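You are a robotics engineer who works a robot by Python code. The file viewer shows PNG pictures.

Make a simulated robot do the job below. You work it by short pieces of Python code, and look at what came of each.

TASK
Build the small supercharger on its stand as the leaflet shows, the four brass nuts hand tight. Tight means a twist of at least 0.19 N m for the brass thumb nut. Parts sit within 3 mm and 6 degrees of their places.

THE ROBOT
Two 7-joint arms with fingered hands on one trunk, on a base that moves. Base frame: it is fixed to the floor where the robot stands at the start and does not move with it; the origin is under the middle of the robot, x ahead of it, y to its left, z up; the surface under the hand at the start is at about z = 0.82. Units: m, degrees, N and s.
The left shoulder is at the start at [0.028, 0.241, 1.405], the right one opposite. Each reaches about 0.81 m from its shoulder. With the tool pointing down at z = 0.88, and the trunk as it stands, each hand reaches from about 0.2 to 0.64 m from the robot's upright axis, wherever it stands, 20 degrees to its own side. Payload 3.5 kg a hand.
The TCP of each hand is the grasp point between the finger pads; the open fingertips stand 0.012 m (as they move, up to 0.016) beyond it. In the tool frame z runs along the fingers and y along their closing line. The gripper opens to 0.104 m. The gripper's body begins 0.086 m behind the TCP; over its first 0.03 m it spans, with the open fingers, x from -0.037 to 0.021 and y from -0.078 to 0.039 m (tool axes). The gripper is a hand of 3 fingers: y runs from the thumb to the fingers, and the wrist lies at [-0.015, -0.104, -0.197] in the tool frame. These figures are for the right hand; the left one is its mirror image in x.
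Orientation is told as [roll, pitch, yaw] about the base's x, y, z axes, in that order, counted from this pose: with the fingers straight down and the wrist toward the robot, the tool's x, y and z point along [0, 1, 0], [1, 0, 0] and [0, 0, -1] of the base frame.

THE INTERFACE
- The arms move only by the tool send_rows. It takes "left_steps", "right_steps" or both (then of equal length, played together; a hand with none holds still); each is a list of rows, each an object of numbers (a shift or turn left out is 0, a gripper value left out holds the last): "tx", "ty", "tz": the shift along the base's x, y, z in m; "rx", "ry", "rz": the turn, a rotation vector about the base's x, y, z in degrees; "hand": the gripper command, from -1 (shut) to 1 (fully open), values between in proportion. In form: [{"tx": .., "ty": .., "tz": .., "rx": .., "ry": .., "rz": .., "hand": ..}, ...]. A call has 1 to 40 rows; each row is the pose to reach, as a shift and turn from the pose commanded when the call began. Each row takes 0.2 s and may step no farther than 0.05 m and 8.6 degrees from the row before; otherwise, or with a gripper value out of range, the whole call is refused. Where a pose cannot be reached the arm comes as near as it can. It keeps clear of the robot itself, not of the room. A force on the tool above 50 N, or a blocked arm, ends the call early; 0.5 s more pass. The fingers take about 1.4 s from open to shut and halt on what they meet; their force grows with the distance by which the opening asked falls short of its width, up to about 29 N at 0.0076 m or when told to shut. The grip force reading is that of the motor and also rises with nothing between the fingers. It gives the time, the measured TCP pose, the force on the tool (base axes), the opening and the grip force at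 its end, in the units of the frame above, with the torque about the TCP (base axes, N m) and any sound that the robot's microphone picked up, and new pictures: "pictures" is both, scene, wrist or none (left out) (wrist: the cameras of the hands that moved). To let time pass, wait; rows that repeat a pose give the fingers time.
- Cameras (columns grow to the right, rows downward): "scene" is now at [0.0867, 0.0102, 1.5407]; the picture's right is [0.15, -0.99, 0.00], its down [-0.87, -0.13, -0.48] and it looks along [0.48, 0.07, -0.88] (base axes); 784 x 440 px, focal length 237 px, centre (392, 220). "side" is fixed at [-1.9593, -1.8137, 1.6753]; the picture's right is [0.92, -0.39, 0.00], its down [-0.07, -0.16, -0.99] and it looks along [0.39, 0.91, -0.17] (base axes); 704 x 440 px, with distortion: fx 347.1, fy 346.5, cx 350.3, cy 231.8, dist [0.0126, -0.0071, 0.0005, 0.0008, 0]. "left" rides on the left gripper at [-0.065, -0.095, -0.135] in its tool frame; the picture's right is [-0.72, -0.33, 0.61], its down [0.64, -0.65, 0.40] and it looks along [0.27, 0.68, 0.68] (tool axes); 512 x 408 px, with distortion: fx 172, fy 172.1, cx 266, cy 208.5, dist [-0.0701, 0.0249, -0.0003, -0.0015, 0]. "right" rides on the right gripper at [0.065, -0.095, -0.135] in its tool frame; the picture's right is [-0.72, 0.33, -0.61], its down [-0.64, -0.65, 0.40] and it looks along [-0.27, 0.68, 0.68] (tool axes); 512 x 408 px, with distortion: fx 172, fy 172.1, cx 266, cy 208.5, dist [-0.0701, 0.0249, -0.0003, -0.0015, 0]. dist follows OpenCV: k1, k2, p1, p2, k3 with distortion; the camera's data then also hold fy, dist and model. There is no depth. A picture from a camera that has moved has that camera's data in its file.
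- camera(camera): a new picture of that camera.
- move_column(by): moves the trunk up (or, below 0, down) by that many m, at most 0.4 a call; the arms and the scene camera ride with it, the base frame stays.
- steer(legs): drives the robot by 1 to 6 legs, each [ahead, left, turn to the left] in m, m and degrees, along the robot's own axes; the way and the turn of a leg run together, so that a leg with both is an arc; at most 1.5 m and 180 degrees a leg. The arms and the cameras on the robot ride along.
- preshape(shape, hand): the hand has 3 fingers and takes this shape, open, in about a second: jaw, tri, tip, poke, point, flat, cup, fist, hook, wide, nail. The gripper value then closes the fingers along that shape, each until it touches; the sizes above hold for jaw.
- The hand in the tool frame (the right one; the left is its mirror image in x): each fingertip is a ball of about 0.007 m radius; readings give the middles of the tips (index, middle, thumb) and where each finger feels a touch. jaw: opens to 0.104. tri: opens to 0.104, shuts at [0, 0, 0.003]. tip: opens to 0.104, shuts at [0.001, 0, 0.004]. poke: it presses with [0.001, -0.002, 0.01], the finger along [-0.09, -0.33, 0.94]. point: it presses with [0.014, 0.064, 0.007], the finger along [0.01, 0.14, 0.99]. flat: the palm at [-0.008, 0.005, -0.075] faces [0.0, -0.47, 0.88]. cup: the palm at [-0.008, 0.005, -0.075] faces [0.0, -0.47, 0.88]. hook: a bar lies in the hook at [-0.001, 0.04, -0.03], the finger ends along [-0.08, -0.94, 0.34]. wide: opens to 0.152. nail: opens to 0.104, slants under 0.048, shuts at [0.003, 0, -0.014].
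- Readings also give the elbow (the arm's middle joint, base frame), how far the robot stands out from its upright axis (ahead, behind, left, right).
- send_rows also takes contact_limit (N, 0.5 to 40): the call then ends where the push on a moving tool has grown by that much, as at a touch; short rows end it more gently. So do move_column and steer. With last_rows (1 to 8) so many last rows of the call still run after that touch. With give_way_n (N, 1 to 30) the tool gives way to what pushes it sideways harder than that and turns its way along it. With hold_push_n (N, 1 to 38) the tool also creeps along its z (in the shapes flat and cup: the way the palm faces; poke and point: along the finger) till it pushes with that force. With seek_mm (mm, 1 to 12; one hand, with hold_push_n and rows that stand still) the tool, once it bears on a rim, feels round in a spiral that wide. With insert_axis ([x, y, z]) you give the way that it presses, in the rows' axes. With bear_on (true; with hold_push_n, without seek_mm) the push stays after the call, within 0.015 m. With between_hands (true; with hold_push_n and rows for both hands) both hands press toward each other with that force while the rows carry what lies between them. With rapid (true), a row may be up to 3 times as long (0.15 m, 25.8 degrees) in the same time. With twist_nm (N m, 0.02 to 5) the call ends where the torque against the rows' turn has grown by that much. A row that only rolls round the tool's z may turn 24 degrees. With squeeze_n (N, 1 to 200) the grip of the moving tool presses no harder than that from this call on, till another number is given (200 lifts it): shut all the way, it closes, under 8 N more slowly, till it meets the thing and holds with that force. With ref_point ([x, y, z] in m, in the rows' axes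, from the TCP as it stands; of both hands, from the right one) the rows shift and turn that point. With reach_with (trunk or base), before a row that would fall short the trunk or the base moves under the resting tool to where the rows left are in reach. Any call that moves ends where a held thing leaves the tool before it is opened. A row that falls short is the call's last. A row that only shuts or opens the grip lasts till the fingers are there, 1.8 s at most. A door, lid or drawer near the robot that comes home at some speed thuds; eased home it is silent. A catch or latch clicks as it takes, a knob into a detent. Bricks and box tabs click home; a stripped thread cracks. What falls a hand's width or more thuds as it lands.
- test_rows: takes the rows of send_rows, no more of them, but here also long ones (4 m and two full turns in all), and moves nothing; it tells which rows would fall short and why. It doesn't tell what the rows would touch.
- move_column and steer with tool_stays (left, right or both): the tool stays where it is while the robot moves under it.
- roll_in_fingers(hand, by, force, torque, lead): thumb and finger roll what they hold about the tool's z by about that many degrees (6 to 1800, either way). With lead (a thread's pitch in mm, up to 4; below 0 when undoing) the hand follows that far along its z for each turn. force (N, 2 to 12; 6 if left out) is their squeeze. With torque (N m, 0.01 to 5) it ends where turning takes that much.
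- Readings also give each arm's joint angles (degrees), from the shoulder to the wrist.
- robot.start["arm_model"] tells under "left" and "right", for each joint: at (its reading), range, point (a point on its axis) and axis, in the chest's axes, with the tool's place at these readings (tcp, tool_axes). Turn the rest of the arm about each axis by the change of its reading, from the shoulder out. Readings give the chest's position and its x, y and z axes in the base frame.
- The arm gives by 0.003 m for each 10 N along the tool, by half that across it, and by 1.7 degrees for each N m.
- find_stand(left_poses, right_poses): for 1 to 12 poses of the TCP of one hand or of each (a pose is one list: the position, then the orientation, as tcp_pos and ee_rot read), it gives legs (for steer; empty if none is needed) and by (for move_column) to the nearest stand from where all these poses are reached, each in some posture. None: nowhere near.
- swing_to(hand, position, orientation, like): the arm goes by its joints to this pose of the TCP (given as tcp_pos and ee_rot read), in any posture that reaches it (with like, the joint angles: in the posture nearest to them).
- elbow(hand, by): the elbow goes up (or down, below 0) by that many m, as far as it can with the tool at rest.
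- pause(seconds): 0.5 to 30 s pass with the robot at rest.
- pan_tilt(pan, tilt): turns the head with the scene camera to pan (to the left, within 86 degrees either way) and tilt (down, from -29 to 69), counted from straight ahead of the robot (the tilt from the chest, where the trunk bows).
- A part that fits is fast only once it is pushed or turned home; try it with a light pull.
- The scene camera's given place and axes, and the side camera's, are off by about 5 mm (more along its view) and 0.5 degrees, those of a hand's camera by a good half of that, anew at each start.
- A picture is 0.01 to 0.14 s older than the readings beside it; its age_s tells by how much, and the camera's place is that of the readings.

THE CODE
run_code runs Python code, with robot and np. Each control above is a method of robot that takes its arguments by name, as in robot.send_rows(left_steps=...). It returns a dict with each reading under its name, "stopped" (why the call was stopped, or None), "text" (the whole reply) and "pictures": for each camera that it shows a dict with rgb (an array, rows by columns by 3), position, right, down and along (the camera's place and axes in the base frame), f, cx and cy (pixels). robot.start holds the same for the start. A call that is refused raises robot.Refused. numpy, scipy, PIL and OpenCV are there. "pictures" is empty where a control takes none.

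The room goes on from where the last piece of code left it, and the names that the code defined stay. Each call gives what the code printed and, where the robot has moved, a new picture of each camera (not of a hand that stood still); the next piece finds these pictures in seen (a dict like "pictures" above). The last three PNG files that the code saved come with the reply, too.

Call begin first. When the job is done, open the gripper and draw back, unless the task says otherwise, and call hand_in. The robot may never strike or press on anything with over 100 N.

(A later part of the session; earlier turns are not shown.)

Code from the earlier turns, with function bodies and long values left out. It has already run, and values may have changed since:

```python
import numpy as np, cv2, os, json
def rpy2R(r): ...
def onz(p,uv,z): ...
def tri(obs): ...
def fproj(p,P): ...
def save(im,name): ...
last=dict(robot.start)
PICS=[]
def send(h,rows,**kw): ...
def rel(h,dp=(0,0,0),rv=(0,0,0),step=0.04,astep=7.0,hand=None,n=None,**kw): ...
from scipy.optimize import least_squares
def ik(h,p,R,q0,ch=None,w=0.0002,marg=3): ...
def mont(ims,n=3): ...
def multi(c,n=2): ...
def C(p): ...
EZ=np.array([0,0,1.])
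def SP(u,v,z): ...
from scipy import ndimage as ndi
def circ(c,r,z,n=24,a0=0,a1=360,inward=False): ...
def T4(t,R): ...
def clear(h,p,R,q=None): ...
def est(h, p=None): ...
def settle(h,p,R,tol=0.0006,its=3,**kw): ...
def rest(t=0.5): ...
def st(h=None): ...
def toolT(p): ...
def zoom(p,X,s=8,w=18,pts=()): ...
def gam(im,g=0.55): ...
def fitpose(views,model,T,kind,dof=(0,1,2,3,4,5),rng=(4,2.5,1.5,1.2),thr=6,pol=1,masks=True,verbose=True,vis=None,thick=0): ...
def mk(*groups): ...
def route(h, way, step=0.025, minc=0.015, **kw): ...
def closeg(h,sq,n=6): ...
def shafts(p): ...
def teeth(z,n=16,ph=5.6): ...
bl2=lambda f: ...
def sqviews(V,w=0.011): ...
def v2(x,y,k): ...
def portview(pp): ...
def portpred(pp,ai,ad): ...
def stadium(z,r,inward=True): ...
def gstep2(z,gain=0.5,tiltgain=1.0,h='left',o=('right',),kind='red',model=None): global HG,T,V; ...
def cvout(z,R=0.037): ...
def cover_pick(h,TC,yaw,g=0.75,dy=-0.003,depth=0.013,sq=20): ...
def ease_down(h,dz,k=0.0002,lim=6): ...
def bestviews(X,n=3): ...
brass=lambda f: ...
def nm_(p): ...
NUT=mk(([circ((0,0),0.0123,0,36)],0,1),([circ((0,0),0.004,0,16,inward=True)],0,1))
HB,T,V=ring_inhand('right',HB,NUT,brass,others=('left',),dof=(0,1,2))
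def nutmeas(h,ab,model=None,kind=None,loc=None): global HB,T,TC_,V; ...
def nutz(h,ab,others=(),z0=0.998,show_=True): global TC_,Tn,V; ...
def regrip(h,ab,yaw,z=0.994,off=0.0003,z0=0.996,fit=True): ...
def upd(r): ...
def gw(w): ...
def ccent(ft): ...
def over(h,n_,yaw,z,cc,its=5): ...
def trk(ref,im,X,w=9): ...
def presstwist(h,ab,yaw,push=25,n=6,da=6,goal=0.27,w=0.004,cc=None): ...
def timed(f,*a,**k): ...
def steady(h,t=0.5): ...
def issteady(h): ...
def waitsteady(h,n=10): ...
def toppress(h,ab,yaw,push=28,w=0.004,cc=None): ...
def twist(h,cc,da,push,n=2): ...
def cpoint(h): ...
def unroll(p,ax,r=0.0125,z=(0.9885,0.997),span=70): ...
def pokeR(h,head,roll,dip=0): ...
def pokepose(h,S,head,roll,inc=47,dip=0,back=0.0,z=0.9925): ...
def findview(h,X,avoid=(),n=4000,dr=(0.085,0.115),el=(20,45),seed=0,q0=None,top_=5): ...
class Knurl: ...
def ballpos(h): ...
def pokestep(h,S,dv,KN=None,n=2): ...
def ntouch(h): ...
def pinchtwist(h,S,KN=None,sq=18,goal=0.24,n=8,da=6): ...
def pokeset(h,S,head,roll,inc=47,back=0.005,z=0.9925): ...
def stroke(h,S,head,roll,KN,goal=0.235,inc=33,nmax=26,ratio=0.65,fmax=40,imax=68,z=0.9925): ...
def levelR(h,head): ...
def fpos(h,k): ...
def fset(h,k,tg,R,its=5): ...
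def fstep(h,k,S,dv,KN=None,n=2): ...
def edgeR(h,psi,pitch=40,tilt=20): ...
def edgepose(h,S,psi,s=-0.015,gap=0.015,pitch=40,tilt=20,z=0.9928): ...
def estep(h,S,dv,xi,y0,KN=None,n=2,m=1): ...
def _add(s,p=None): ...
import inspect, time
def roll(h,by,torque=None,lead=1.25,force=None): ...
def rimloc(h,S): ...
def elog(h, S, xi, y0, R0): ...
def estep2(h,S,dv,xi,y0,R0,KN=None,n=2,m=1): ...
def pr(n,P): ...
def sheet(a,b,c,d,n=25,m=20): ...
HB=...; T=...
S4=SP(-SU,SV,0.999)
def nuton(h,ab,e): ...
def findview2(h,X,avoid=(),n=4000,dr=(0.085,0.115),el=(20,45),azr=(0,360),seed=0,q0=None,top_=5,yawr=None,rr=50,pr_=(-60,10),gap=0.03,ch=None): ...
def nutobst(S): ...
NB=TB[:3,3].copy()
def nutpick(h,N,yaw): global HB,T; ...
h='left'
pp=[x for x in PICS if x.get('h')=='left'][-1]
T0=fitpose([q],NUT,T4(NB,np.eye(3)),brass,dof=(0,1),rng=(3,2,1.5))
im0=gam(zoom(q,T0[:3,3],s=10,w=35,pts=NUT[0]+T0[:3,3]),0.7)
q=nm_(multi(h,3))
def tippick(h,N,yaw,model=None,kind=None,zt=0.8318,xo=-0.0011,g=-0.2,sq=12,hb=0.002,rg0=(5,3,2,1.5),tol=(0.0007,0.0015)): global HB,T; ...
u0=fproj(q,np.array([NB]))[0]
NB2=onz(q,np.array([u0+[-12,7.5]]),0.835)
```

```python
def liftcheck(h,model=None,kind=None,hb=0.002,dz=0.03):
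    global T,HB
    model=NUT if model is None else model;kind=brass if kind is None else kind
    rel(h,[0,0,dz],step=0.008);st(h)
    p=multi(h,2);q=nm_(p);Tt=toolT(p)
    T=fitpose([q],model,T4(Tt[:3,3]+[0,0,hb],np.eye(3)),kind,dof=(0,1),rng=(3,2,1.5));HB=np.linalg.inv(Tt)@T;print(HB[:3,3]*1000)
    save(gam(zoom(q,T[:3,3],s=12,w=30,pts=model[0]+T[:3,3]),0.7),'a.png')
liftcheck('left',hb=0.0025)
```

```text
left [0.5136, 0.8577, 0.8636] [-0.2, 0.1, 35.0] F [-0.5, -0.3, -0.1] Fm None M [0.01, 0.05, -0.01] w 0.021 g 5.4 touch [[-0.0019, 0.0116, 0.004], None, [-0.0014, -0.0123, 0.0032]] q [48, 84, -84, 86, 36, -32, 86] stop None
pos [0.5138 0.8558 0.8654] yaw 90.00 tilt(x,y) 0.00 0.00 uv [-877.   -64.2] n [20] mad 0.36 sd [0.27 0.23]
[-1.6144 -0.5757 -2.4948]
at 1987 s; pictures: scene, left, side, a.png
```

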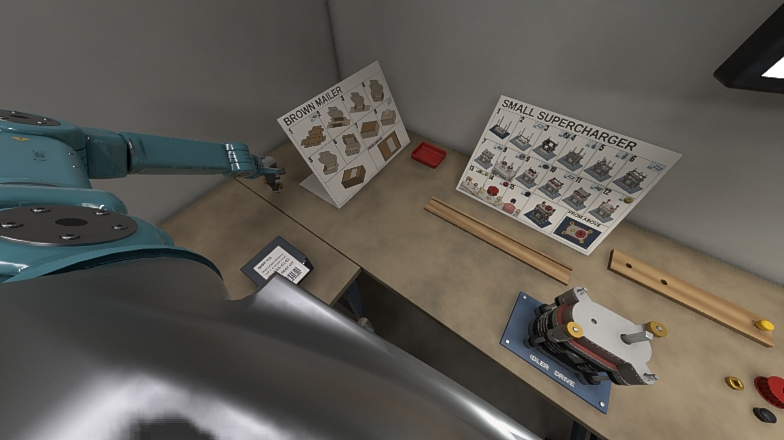

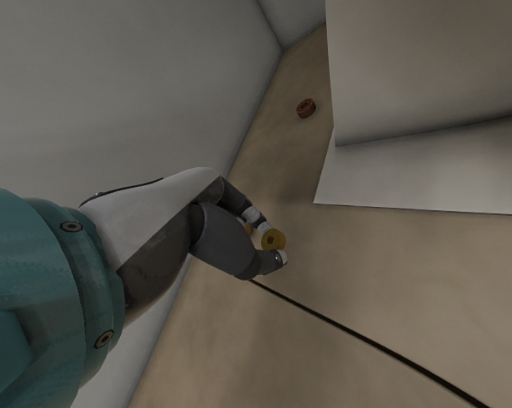

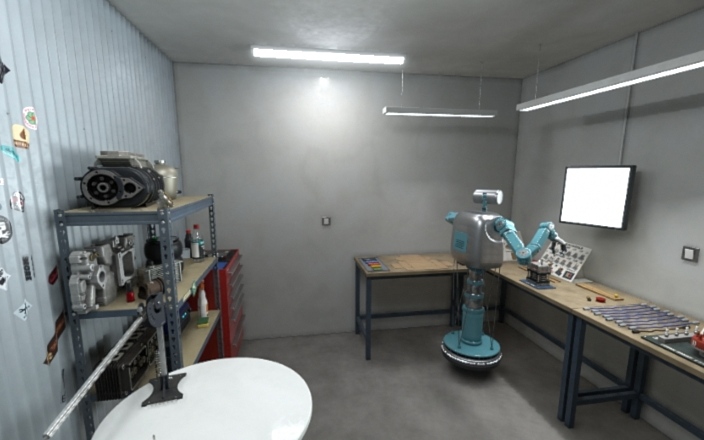

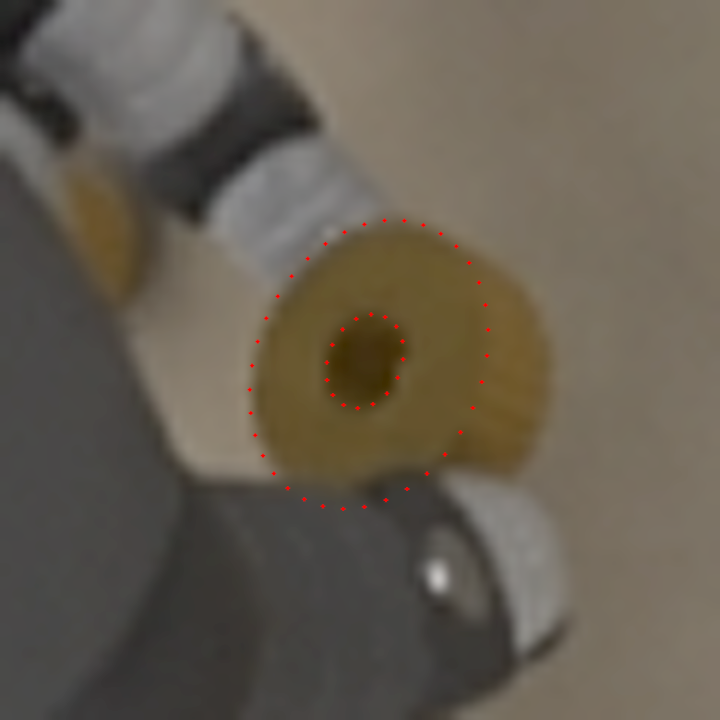

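```python
h='left'
ok=route(h,[(SP(-0.86,-0.12,0.90),[0,0,35]),(SP(-0.73,-0.11,0.94),[0,0,33]),(SP(-0.60,-0.03,0.95),[0,0,15]),(SP(-0.36,0.07,0.97),[0,0,-25]),(SP(-0.16,0.06,1.04),[0,0,-50]),(np.r_[S4[:2],1.045],[0,0,-58])],step=0.025);st(h)
if ok:
    e=nutmeas(h,(-1,1))
    save(gam(zoom(V[0],T[:3,3],s=12,w=35,pts=NUT[0]+T[:3,3]),0.7),'a.png')
```

```text
worst (0.053, 'mailer', 2, array([0.445, 0.694, 0.942]))
goto err [0.0029 0.0012 0.0008] [0. 0. 0.]
goto err [-0.0035  0.0002  0.0017] [0.  0.1 0.1]
>> heard: thud |  | stopped in row 4 (left hand): the held thing left the tool; the commanded pose is now the measured one
STOPPED: stopped in row 4 (left hand): the held thing left the tool; the commanded pose is now the measured one
goto err [-0.0413 -0.1441  0.0515] [  0.1   0.3 -18.4]
route ended early
left [0.5103, 0.2736, 0.9885] [0.1, -0.3, -31.6] F [-0.6, 0.2, 0.2] Fm None M [0.05, -0.01, -0.01] w 0.0065 g 0.1 touch None q [70, 30, -82, 113, 38, -74, 60] stop stopped in row 4 (left hand): the held thing left the tool; the commanded pose is now the measured one
at 1996 s; pictures: scene, left, side
```

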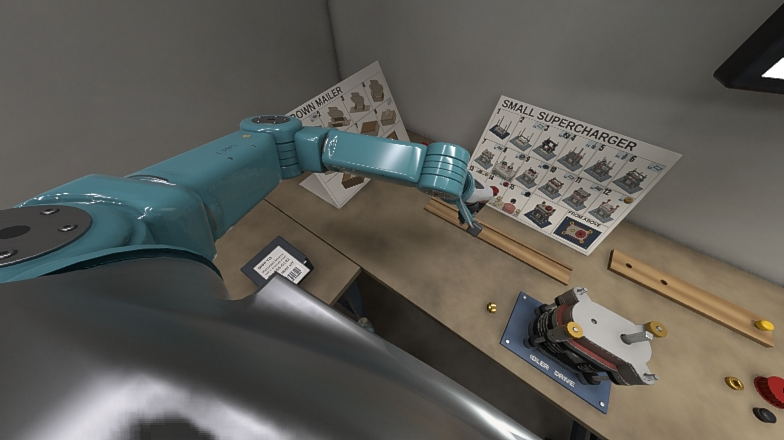

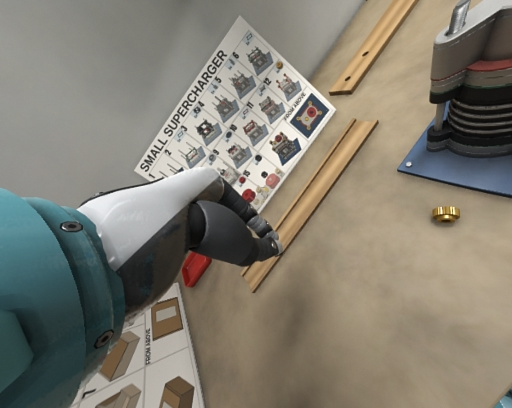

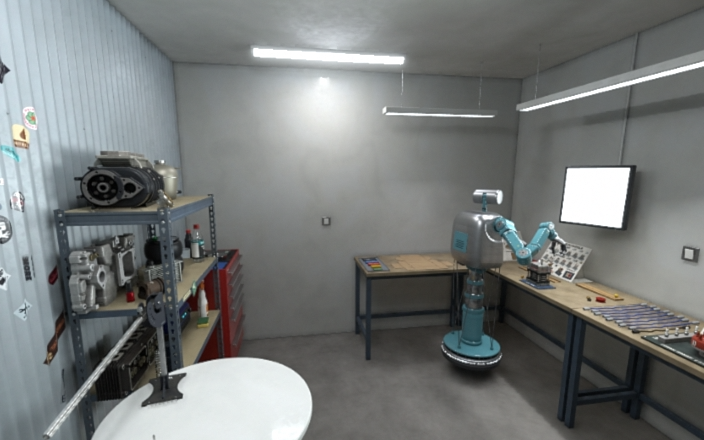

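```python
h='left';send(h,[{'hand':-0.2}])
a=multi('left',2);rest(1.0);b=multi('left',3);s_=multi('scene',3)
Pn=onz(C(b),np.array([[446,214]]),0.8325);pr('nut',Pn);pr('scene',onz(s_,np.array([[492,307.5]]),0.8325))
save(mont([gam(zoom(C(a),Pn,s=12,w=25),0.7),gam(zoom(C(b),Pn,s=12,w=25),0.7),gam(zoom(s_,Pn,s=12,w=25),0.7)],3),'a.png')
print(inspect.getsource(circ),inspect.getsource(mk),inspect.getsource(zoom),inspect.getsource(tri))
```

```text
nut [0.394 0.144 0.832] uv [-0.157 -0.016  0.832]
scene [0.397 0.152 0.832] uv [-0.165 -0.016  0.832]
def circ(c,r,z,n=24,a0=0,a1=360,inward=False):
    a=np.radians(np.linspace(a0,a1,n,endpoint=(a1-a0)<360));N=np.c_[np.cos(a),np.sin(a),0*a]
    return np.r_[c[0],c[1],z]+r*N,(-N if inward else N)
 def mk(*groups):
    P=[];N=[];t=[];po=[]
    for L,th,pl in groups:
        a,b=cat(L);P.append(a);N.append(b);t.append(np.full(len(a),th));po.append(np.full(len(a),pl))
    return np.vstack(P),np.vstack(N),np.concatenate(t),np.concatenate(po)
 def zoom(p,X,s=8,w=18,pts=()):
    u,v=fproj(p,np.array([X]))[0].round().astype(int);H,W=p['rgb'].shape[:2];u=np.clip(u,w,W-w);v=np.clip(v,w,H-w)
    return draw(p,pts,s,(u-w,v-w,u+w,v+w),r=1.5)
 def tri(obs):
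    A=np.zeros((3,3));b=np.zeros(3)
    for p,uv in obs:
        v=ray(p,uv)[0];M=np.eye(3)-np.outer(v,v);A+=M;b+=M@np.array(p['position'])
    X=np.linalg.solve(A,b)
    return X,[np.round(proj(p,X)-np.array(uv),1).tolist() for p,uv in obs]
at 1998 s; pictures: scene, left, side, a.png
```

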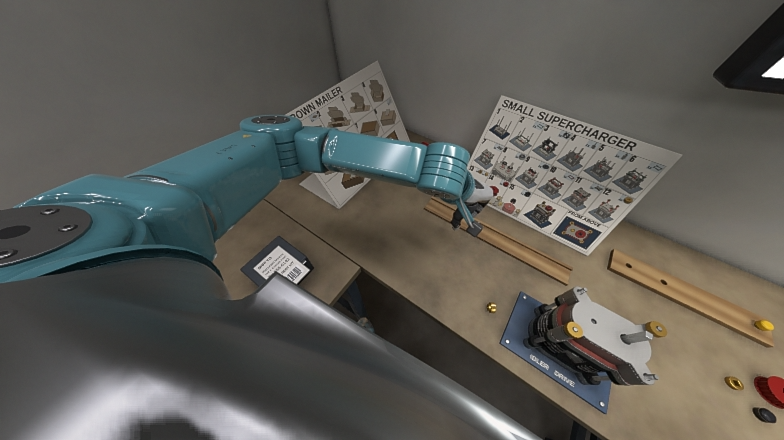

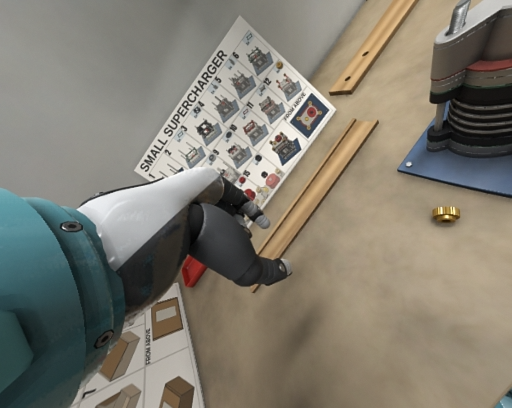

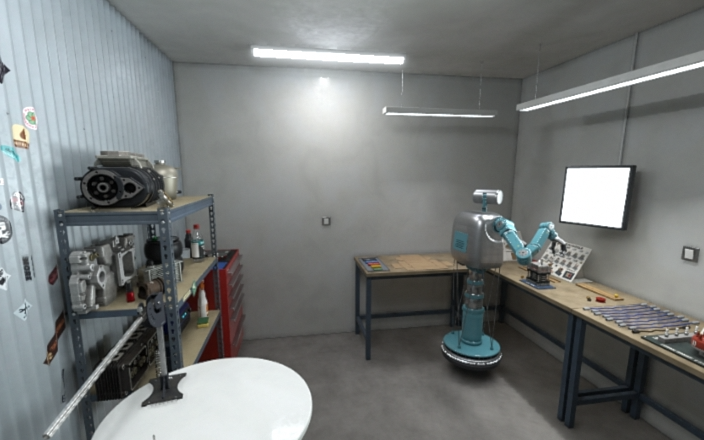

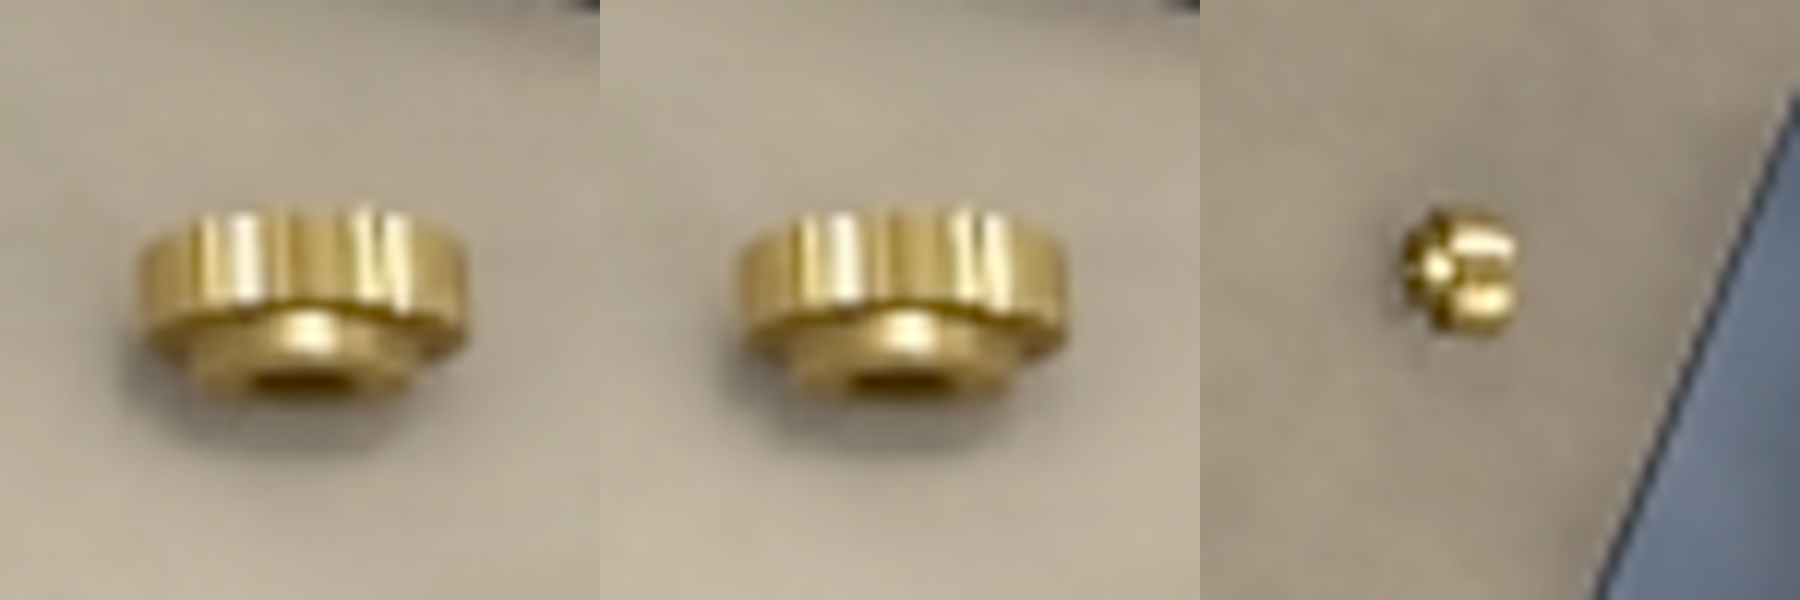

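```python
h='left';VN=[C(b)]
for yaw in(-20,-40,-60,-80):
    pp=Pn+[0,0,0.018]-rpy2R([0,0,yaw])@np.array([0,0.028,0]);qq,e=ik(h,pp,[0,0,yaw],last[h+'_joint angles']);cl=clear(h,pp,[0,0,yaw],qq);print(yaw,qq.round(),round(e,4),cl['stack'],cl['nuts'])
ok=route(h,[(np.array([0.41,0.20,0.91]),[0,0,-45])],step=0.025);st(h)
VN.append(C(multi(h,3)))
save(mont([gam(zoom(v,Pn,s=12,w=28,pts=[Pn]),0.7) for v in VN],2),'a.png')
```

```text
-20 [ 50.   1. -96.  97.   8. -88.  87.] 0.0 (0.064, 4) (0.072, 6)
-40 [ 53.   9. -96. 102.  13. -73.  70.] 0.0 (0.064, 2) (0.079, 4)
-60 [ 57.  14. -97. 101.  24. -56.  50.] 0.0 (0.061, 2) (0.082, 4)
-80 [  64.   15. -100.   96.   45.  -42.   22.] 0.0 (0.059, 2) (0.083, 4)
worst (0.108, 'stack', 2, array([0.41, 0.2 , 0.91]))
left [0.4108, 0.2003, 0.9113] [0.2, 0.1, -44.6] F [0.1, 0.3, 0.7] Fm None M [0.0, -0.01, -0.01] w 0.0411 g 0.0 touch None q [61, 18, -92, 112, 24, -72, 62] stop None
at 1999 s; pictures: scene, left, side, a.png
```

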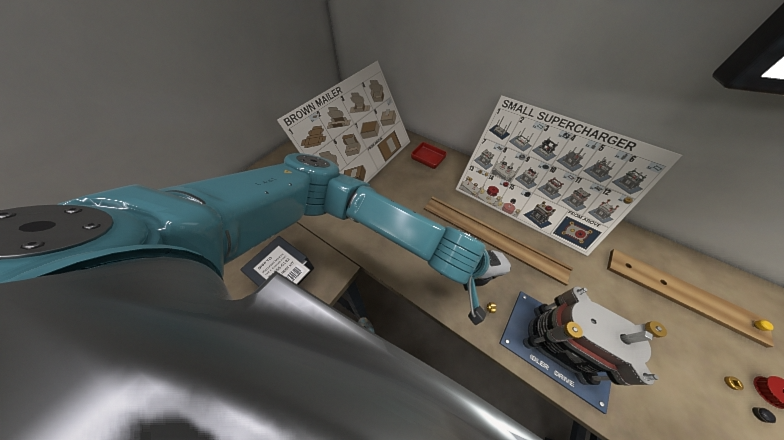

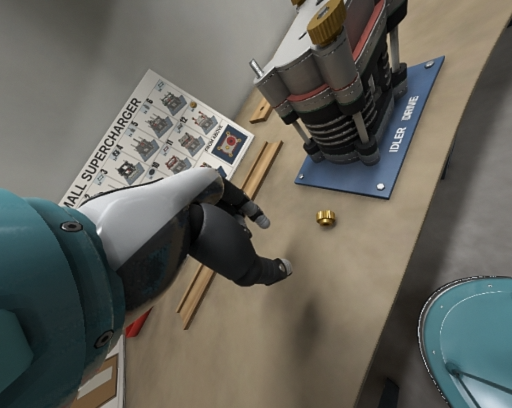

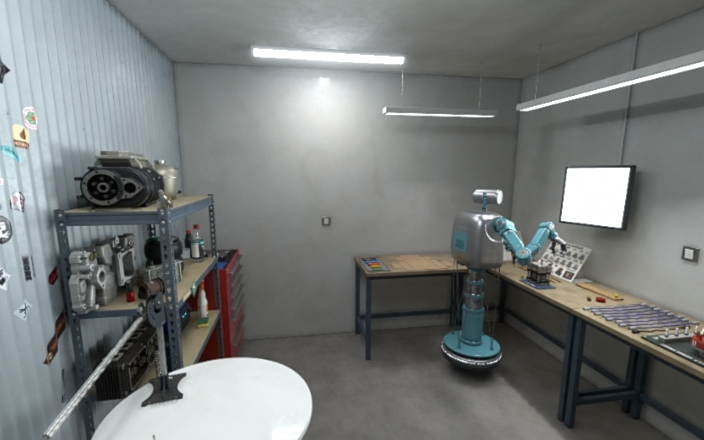

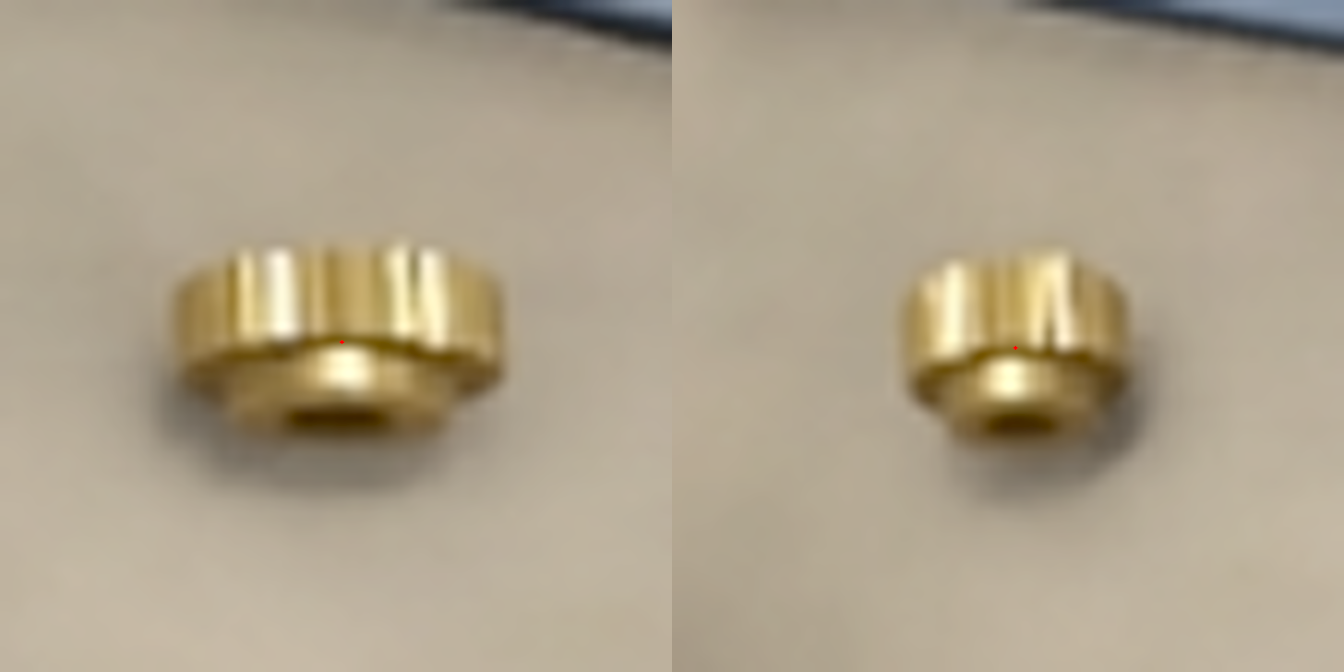

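```python
def nutrings(c,ax):
    e1=np.cross(ax,EZ if abs(ax[2])<0.9 else [1,0,0]);e1/=np.linalg.norm(e1);e2=np.cross(ax,e1);a=np.linspace(0,2*np.pi,32,endpoint=False)[:,None];u=np.cos(a)*e1+np.sin(a)*e2
    return [np.vstack([c+0.0125*u,c+ax*0.0093+0.0125*u]),np.vstack([c+ax*0.0093+0.0083*u,c+ax*0.015+0.0083*u]),c+ax*0.015+0.004*u]
def sil(v,c,ax,org,w,s=6):
    m=np.zeros((2*w*s,2*w*s),np.uint8)
    for P in nutrings(c,ax)[:2]:
        uv=((fproj(v,P)-org+0.5)*s-0.5)*16;cv2.fillConvexPoly(m,cv2.convexHull(uv.astype(np.int32)),255,cv2.LINE_AA,4)
    return cv2.resize(m,(2*w,2*w),interpolation=cv2.INTER_AREA)/255.
W=24;dat=[]
for v in VN:
    org=fproj(v,np.array([Pn]))[0].round().astype(int)-W;im=v['rgb'][org[1]:org[1]+2*W,org[0]:org[0]+2*W].astype(float)
    sat=(im[...,0]-im[...,2])/(im[...,0]+5);m=(sat>0.32)|(im.mean(2)>215);m=ndi.binary_fill_holes(ndi.binary_closing(m,iterations=2));dat.append((v,org,ndi.gaussian_filter(m.astype(float),0.5)))
def par(x):
    ax=np.array([np.cos(x[2])*np.cos(x[3]),np.sin(x[2])*np.cos(x[3]),np.sin(x[3])]);return np.array([x[0],x[1],x[4]]),ax
f=lambda x:np.concatenate([(sil(v,*par(x),org,W)-m).ravel() for v,org,m in dat]+[[(x[4]-0.8325)*500]])
s=least_squares(f,[Pn[0],Pn[1]-0.007,np.radians(90),0,0.8325],diff_step=None,x_scale=[1e-3,1e-3,0.05,0.05,1e-3],jac=lambda x:np.array([(f(x+d)-f(x-d))/(2*d.sum()) for d in np.diag([3e-4,3e-4,0.03,0.03,3e-4])]).T)
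cN,aN=par(s.x);print(cN,aN,np.degrees(s.x[2:4]),s.cost)
save(mont([gam(zoom(v,Pn,s=12,w=28,pts=np.vstack(nutrings(cN,aN))),0.7) for v in VN],2),'a.png')
```

```text
[0.3961 0.1384 0.8304] [-0.2865  0.9509  0.1174] [106.7664   6.7398] 9.2868629514147
at 1999 s; pictures: a.png
```

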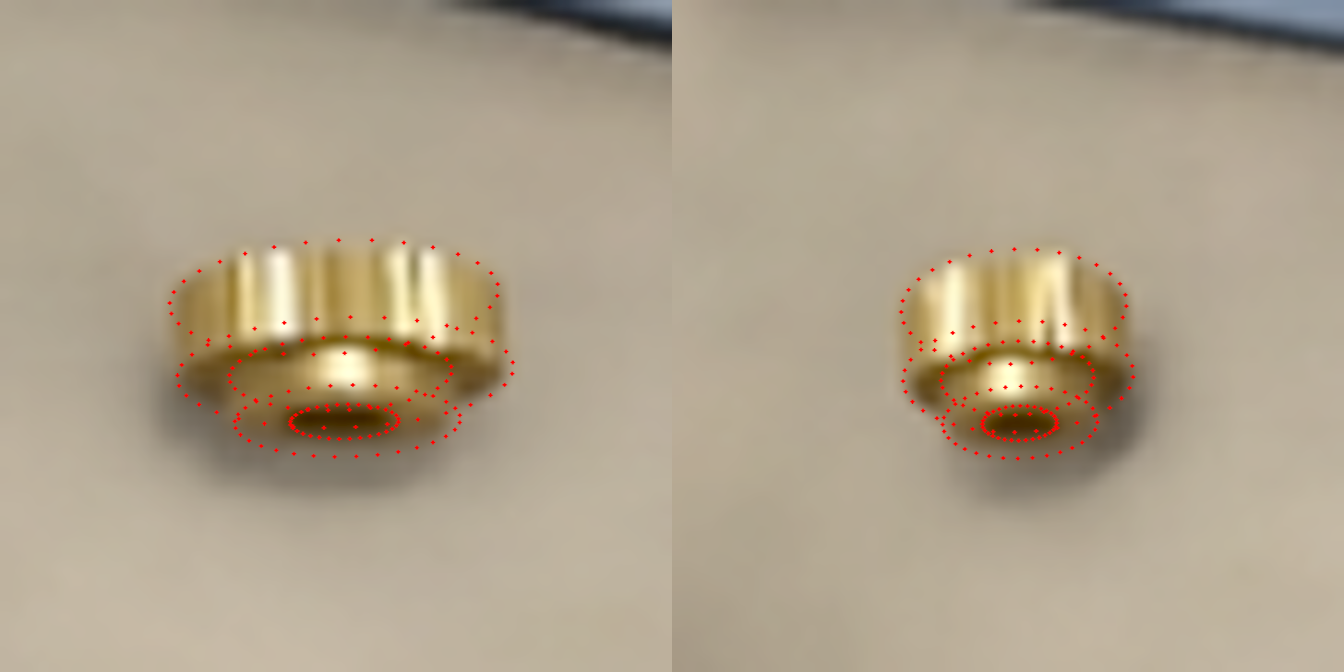

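```python
h='left';R=rpy2R([0,0,-50]);dN=np.array([np.cos(np.radians(106)),np.sin(np.radians(106)),0]);face=np.array([0.3958,0.1388,0.82])
send(h,[{'hand':0.0}]*2);ft=np.array(last['left_fingertips'][0]);print(ft)
tg=face-dN*0.014+[0,0,0.0225]-R@ft
print(route(h,[(tg+[0,0,0.03],R)],step=0.02))
settle(h,tg+[0,0,0.02],R,tol=0.001,its=2,step=0.01);rel(h,[0,0,-0.018],step=0.006,contact_limit=4)
for i in range(5):
    t,A=est(h);e=tg-t
    if np.linalg.norm(e)<0.0009: break
    rel(h,e*0.65)
print(e*1000);v=C(multi(h,2));im0=gam(zoom(v,Pn,s=10,w=40,pts=np.vstack(nutrings(cN,aN))),0.7)
rel(h,dN*0.016+[0,0,0.001],step=0.002);v=C(multi(h,2));im1=gam(zoom(v,Pn,s=10,w=40),0.7);st(h)
save(mont([im0,im1],2),'a.png')
```

```text
[-0.0004  0.0333  0.0037]
worst (0.049, 'stack', 2, array([0.379, 0.151, 0.876]))
True
[ 0.423  -1.0937 -0.0202]
left [0.3741, 0.1647, 0.8478] [0.0, -0.2, -49.9] F [0.7, 0.6, -1.3] Fm None M [0.01, 0.01, 0.01] w 0.0505 g 0.0 touch None q [55, 11, -98, 102, 17, -64, 62] stop None
at 2008 s; pictures: scene, left, side, a.png
```

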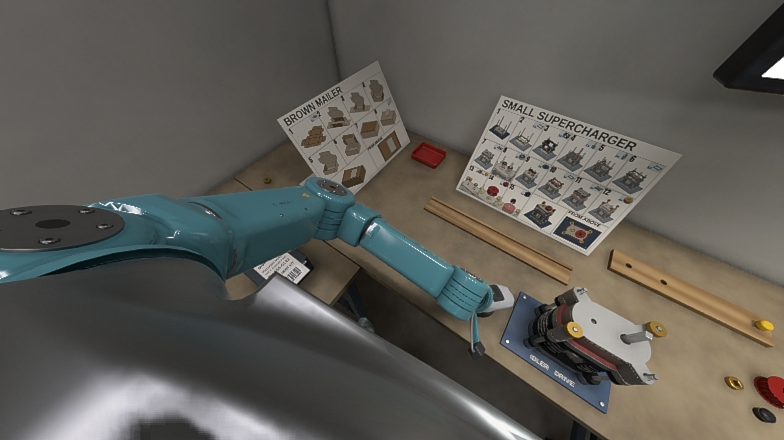

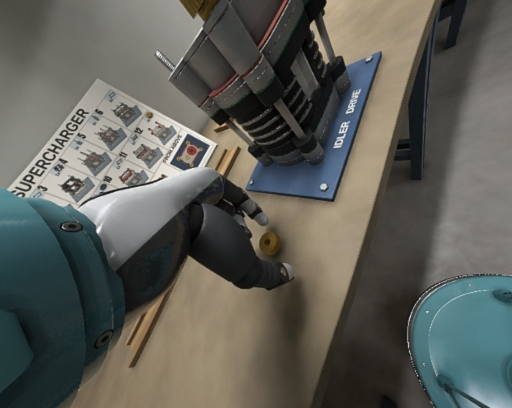

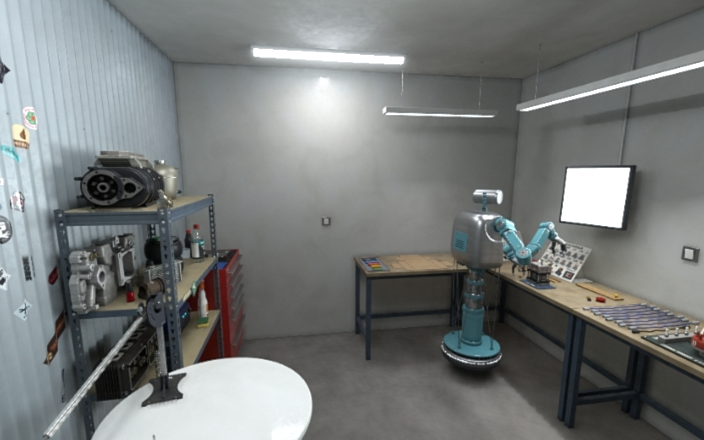

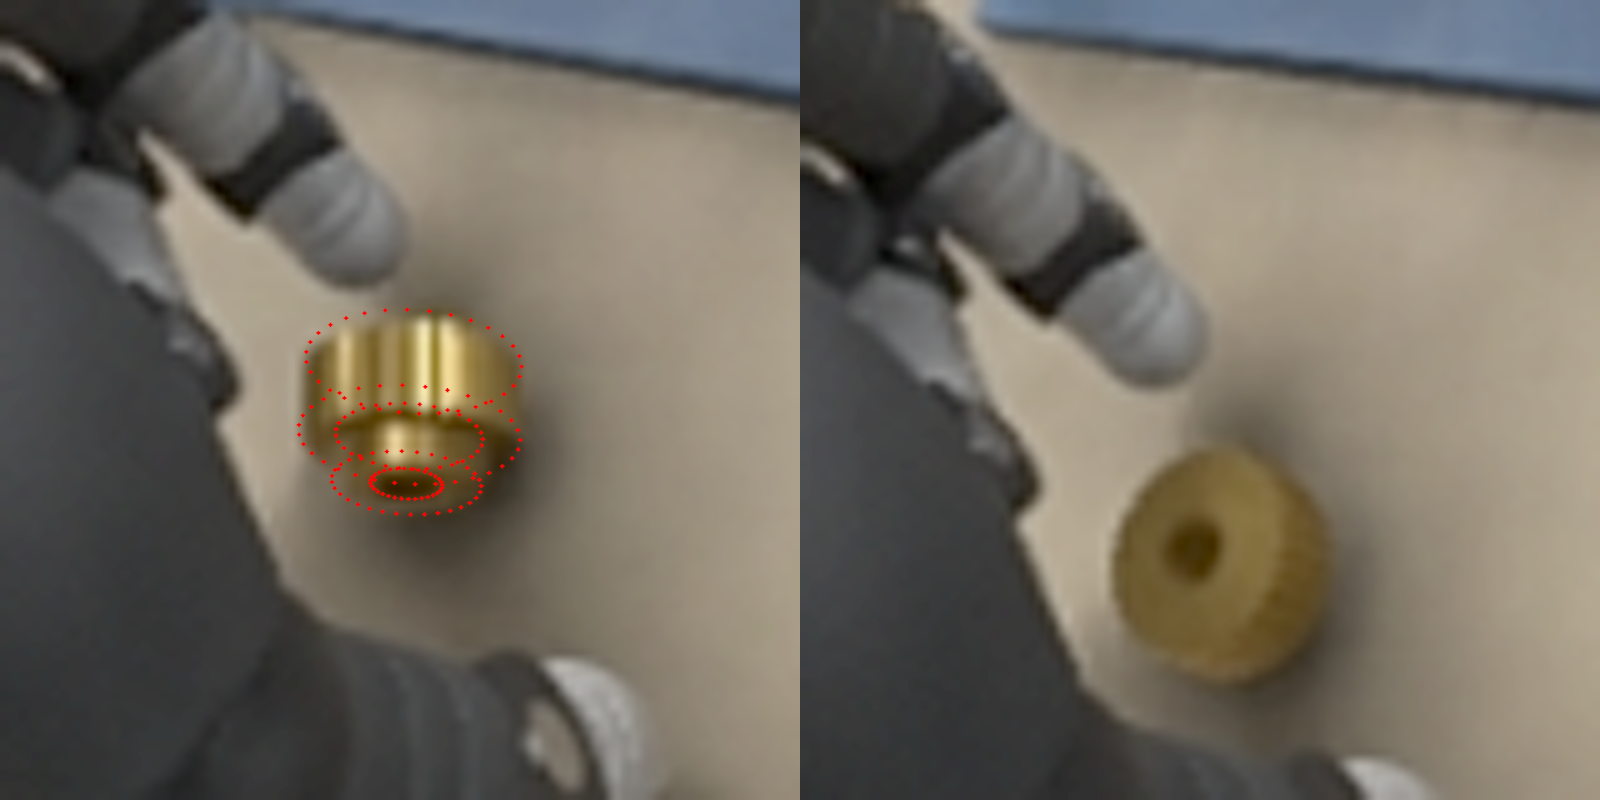

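```python
h='left'
v=nm_(multi(h,2));N0_=onz(v,np.array([[268.5,242.5]]),0.835);N0_=fitpose([v],NUT,T4(N0_,np.eye(3)),brass,dof=(0,1),rng=(4,3,2,1.5))[:3,3]
rel(h,[0,0,0.025],step=0.012)
print(tippick(h,N0_,-45,zt=0.8325,xo=-0.0007))
```

```text
pos [0.3888 0.1625 0.835 ] yaw 90.00 tilt(x,y) 0.00 0.00 uv [-173.6  -25.7] n [31] mad 0.35 sd [0.2 0.2]
worst (0.063, 'stack', 2, array([0.381, 0.164, 0.873]))
pos [0.3884 0.1629 0.835 ] yaw 90.00 tilt(x,y) 0.00 0.00 uv [-173.9  -26.1] n [51] mad 0.11 sd [0.03 0.04]
in hand [-0.9  0.1  0.4] dz -2.9 [0.1, 1.0, -0.1]
in hand [-1.2 -0.3 -2.3] dz -0.2 [-0.2, -0.4, -0.8]
left [0.3889, 0.1633, 0.8333] [0.1, 0.3, -44.6] F [0.3, -1.1, -0.2] Fm [-0.26, -0.26, 0.05] M [0.02, -0.03, -0.02] w 0.0201 g 12.3 touch [[-0.0015, 0.0104, 0.0041], None, [0.0011, -0.0135, 0.003]] q [54, 10, -97, 98, 15, -65, 65] stop None
[[0.0001, 0.0148, 0.0042], [0.0077, -0.0031, -0.0541], [0.0001, -0.0182, 0.0029]]
left [0.3872, 0.1651, 0.8625] [0.1, 0.3, -44.7] F [0.8, -0.2, -1.3] Fm None M [0.0, -0.01, -0.04] w 0.0201 g 12.2 touch [[-0.0005, 0.0114, 0.0036], None, [0.0003, -0.0137, 0.0031]] q [55, 10, -95, 102, 17, -69, 64] stop None
pos [0.3841 0.1657 0.864 ] yaw 90.00 tilt(x,y) 0.00 0.00 uv [-175.7  -31. ] n [26] mad 0.30 sd [0.19 0.13]
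[-0.7174 -2.5827 -1.9876]
True
at 2018 s; pictures: scene, left, side, a.png
```

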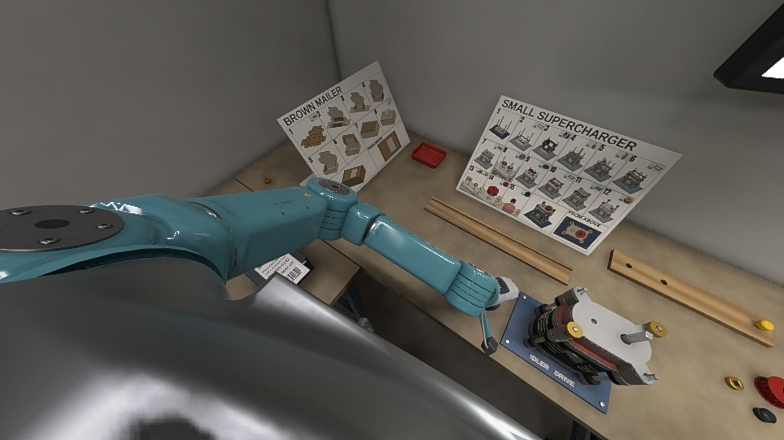

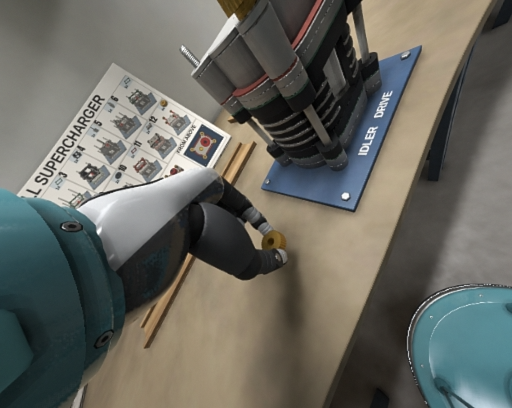

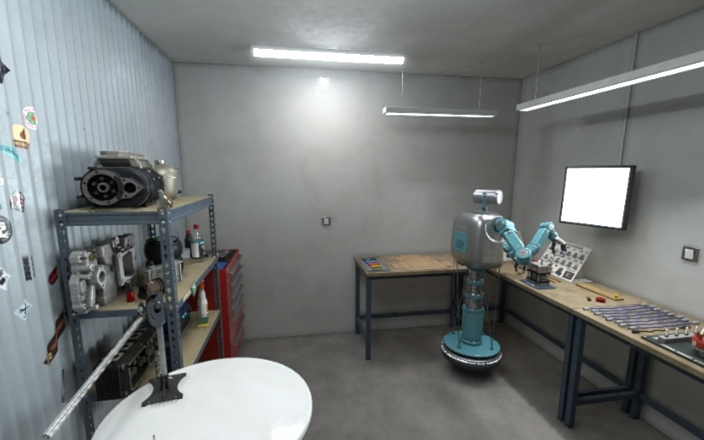

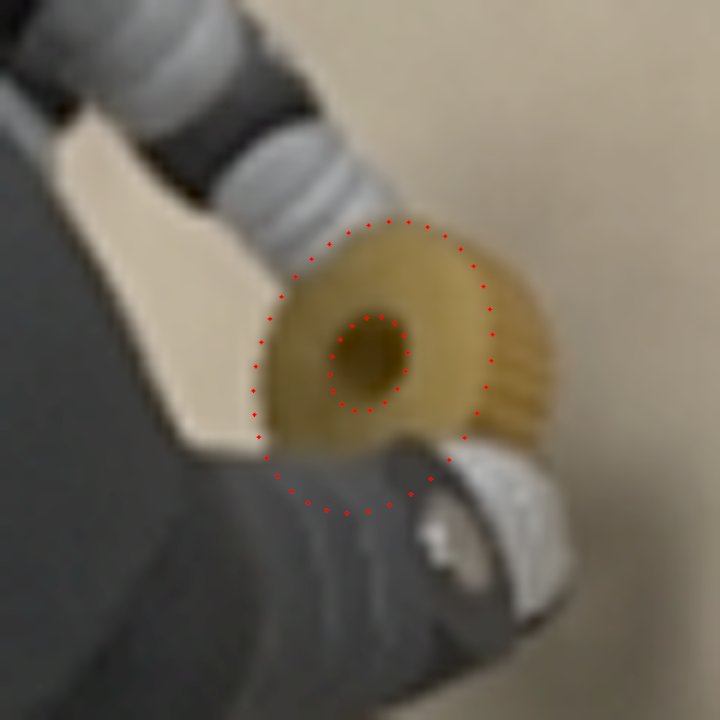

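```python
h='left';HB[:3,3]=[-0.0004,-0.0018,-0.0015]
ok=route(h,[(SP(-0.18,0.02,0.94),[0,0,-48]),(SP(-0.16,0.04,1.04),[0,0,-54]),(np.r_[S4[:2],1.045],[0,0,-58])],step=0.02);st(h)
if ok:
    e=nutmeas(h,(-1,1))
    save(gam(zoom(V[0],T[:3,3],s=12,w=35,pts=NUT[0]+T[:3,3]),0.7),'a.png')
```

```text
worst (0.053, 'studs', 0, array([0.435, 0.068, 1.043]))
left [0.4285, 0.0363, 1.0449] [0.3, 0.3, -58.1] F [0.3, 0.0, -0.1] Fm None M [0.05, -0.01, 0.0] w 0.0201 g 12.0 touch [[-0.0007, 0.011, 0.0039], None, [0.001, -0.0123, 0.0024]] q [84, -10, -88, 82, 54, -66, 46] stop None
pos [ 0.3745 -0.0117  0.982 ] yaw -13.15 tilt(x,y) 0.00 0.00 uv [-0.8  0.6] n [115] mad 0.31 sd [0.09 0.09 0.12]
in hand [-0.8 -1.  -1.5] err [ 1.7 -1.3] top z 1.0459 [0.3, 0.0, -0.1]
at 2022 s; pictures: scene, left, side, a.png
```

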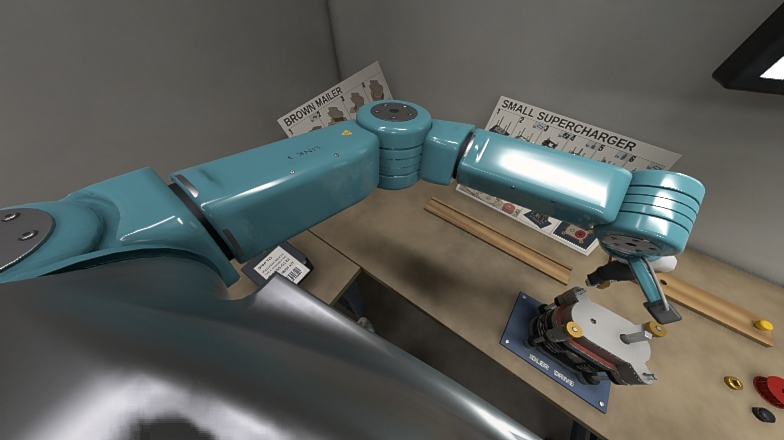

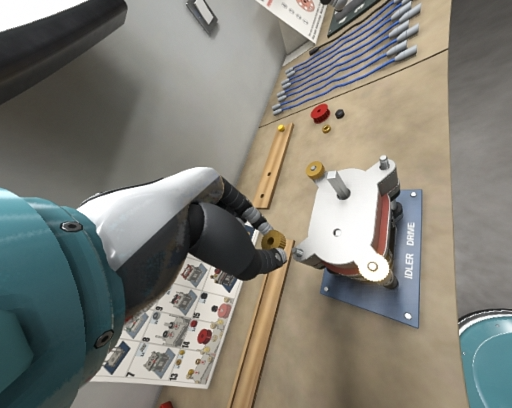

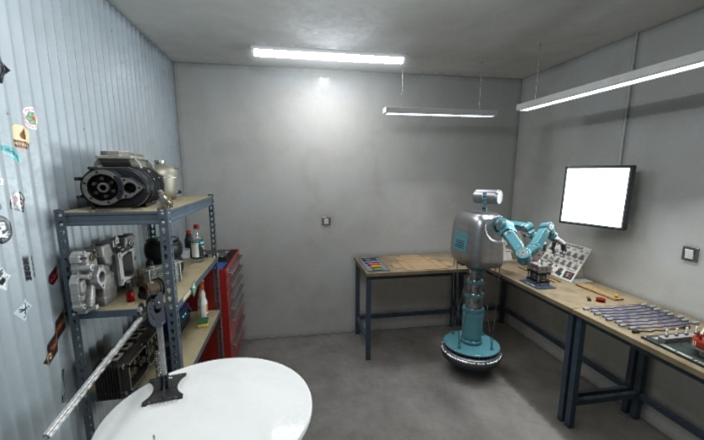

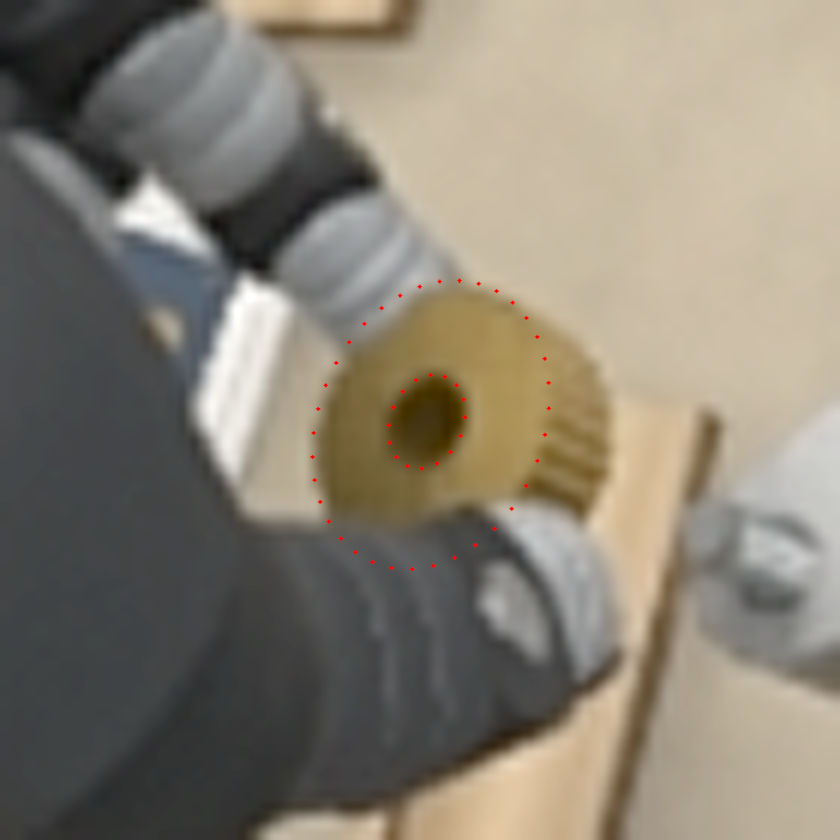

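```python
e=nuton('left',(-1,1),e)
```

```text
pos [ 0.3742 -0.012   0.982 ] yaw -13.44 tilt(x,y) 0.00 0.00 uv [-0.5  0.4] n [96] mad 0.27 sd [0.08 0.09 0.12]
in hand [-0.3 -1.8 -1.5] err [ 1.4 -1.4] top z 1.0189 [0.0, 0.2, -0.4]
pos [ 0.3751 -0.0121  0.982 ] yaw -13.23 tilt(x,y) 0.00 0.00 uv [-0.6  1.3] n [100] mad 0.29 sd [0.08 0.09 0.14]
in hand [-0.3 -1.7 -1.5] err [ 0.1 -0.2] top z 1.0189 [0.1, 0.7, -0.4]
left [0.4293, 0.0337, 1.0069] [0.3, 0.2, -58.1] F [-0.8, -0.1, 0.0] Fm None M [-0.01, 0.02, 0.01] w 0.0201 g 12.0 touch [[-0.0015, 0.0101, 0.0042], None, [0.0013, -0.0124, 0.0021]] q [80, -10, -90, 80, 50, -62, 46] stop None
pos [ 0.3734 -0.0117  0.982 ] yaw -13.23 tilt(x,y) 0.00 0.00 uv [-0.5 -0.4] n [95] mad 0.31 sd [0.07 0.1  0.11]
in hand [ 0.4 -1.4 -1.5] err [-0.2 -0.2] top z 1.0087 [-0.8, -0.1, 0.0]
>>  | stopped in row 7 (left hand): the force on the tool changed by as much as was asked; the commanded pose now lies on the row's line, as far along as the tool got
STOPPED: stopped in row 7 (left hand): the force on the tool changed by as much as was asked; the commanded pose now lies on the row's line, as far along as the tool got
left [0.4295, 0.0347, 1.0012] [0.3, 0.2, -58.1] F [-0.8, 0.5, 0.6] Fm None M [-0.03, -0.02, 0.01] w 0.0201 g 11.6 touch [[-0.0001, 0.0097, 0.0026], None, [0.0006, -0.0131, 0.0028]] q [80, -10, -90, 79, 50, -62, 46] stop stopped in row 7 (left hand): the force on the tool changed by as much as was asked; the commanded pose now lies on the row's line, as far along as the tool got
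pos [ 0.3743 -0.0118  0.982 ] yaw -13.51 tilt(x,y) 0.00 0.00 uv [-0.6  0.4] n [96] mad 0.33 sd [0.1  0.09 0.14]
in hand [-1.2 -1.9 -1.5] err [ 1.8 -0.4] top z 1.0027 [-0.8, 0.5, 0.6]
at 2028 s; pictures: scene, left, side, a.png
```

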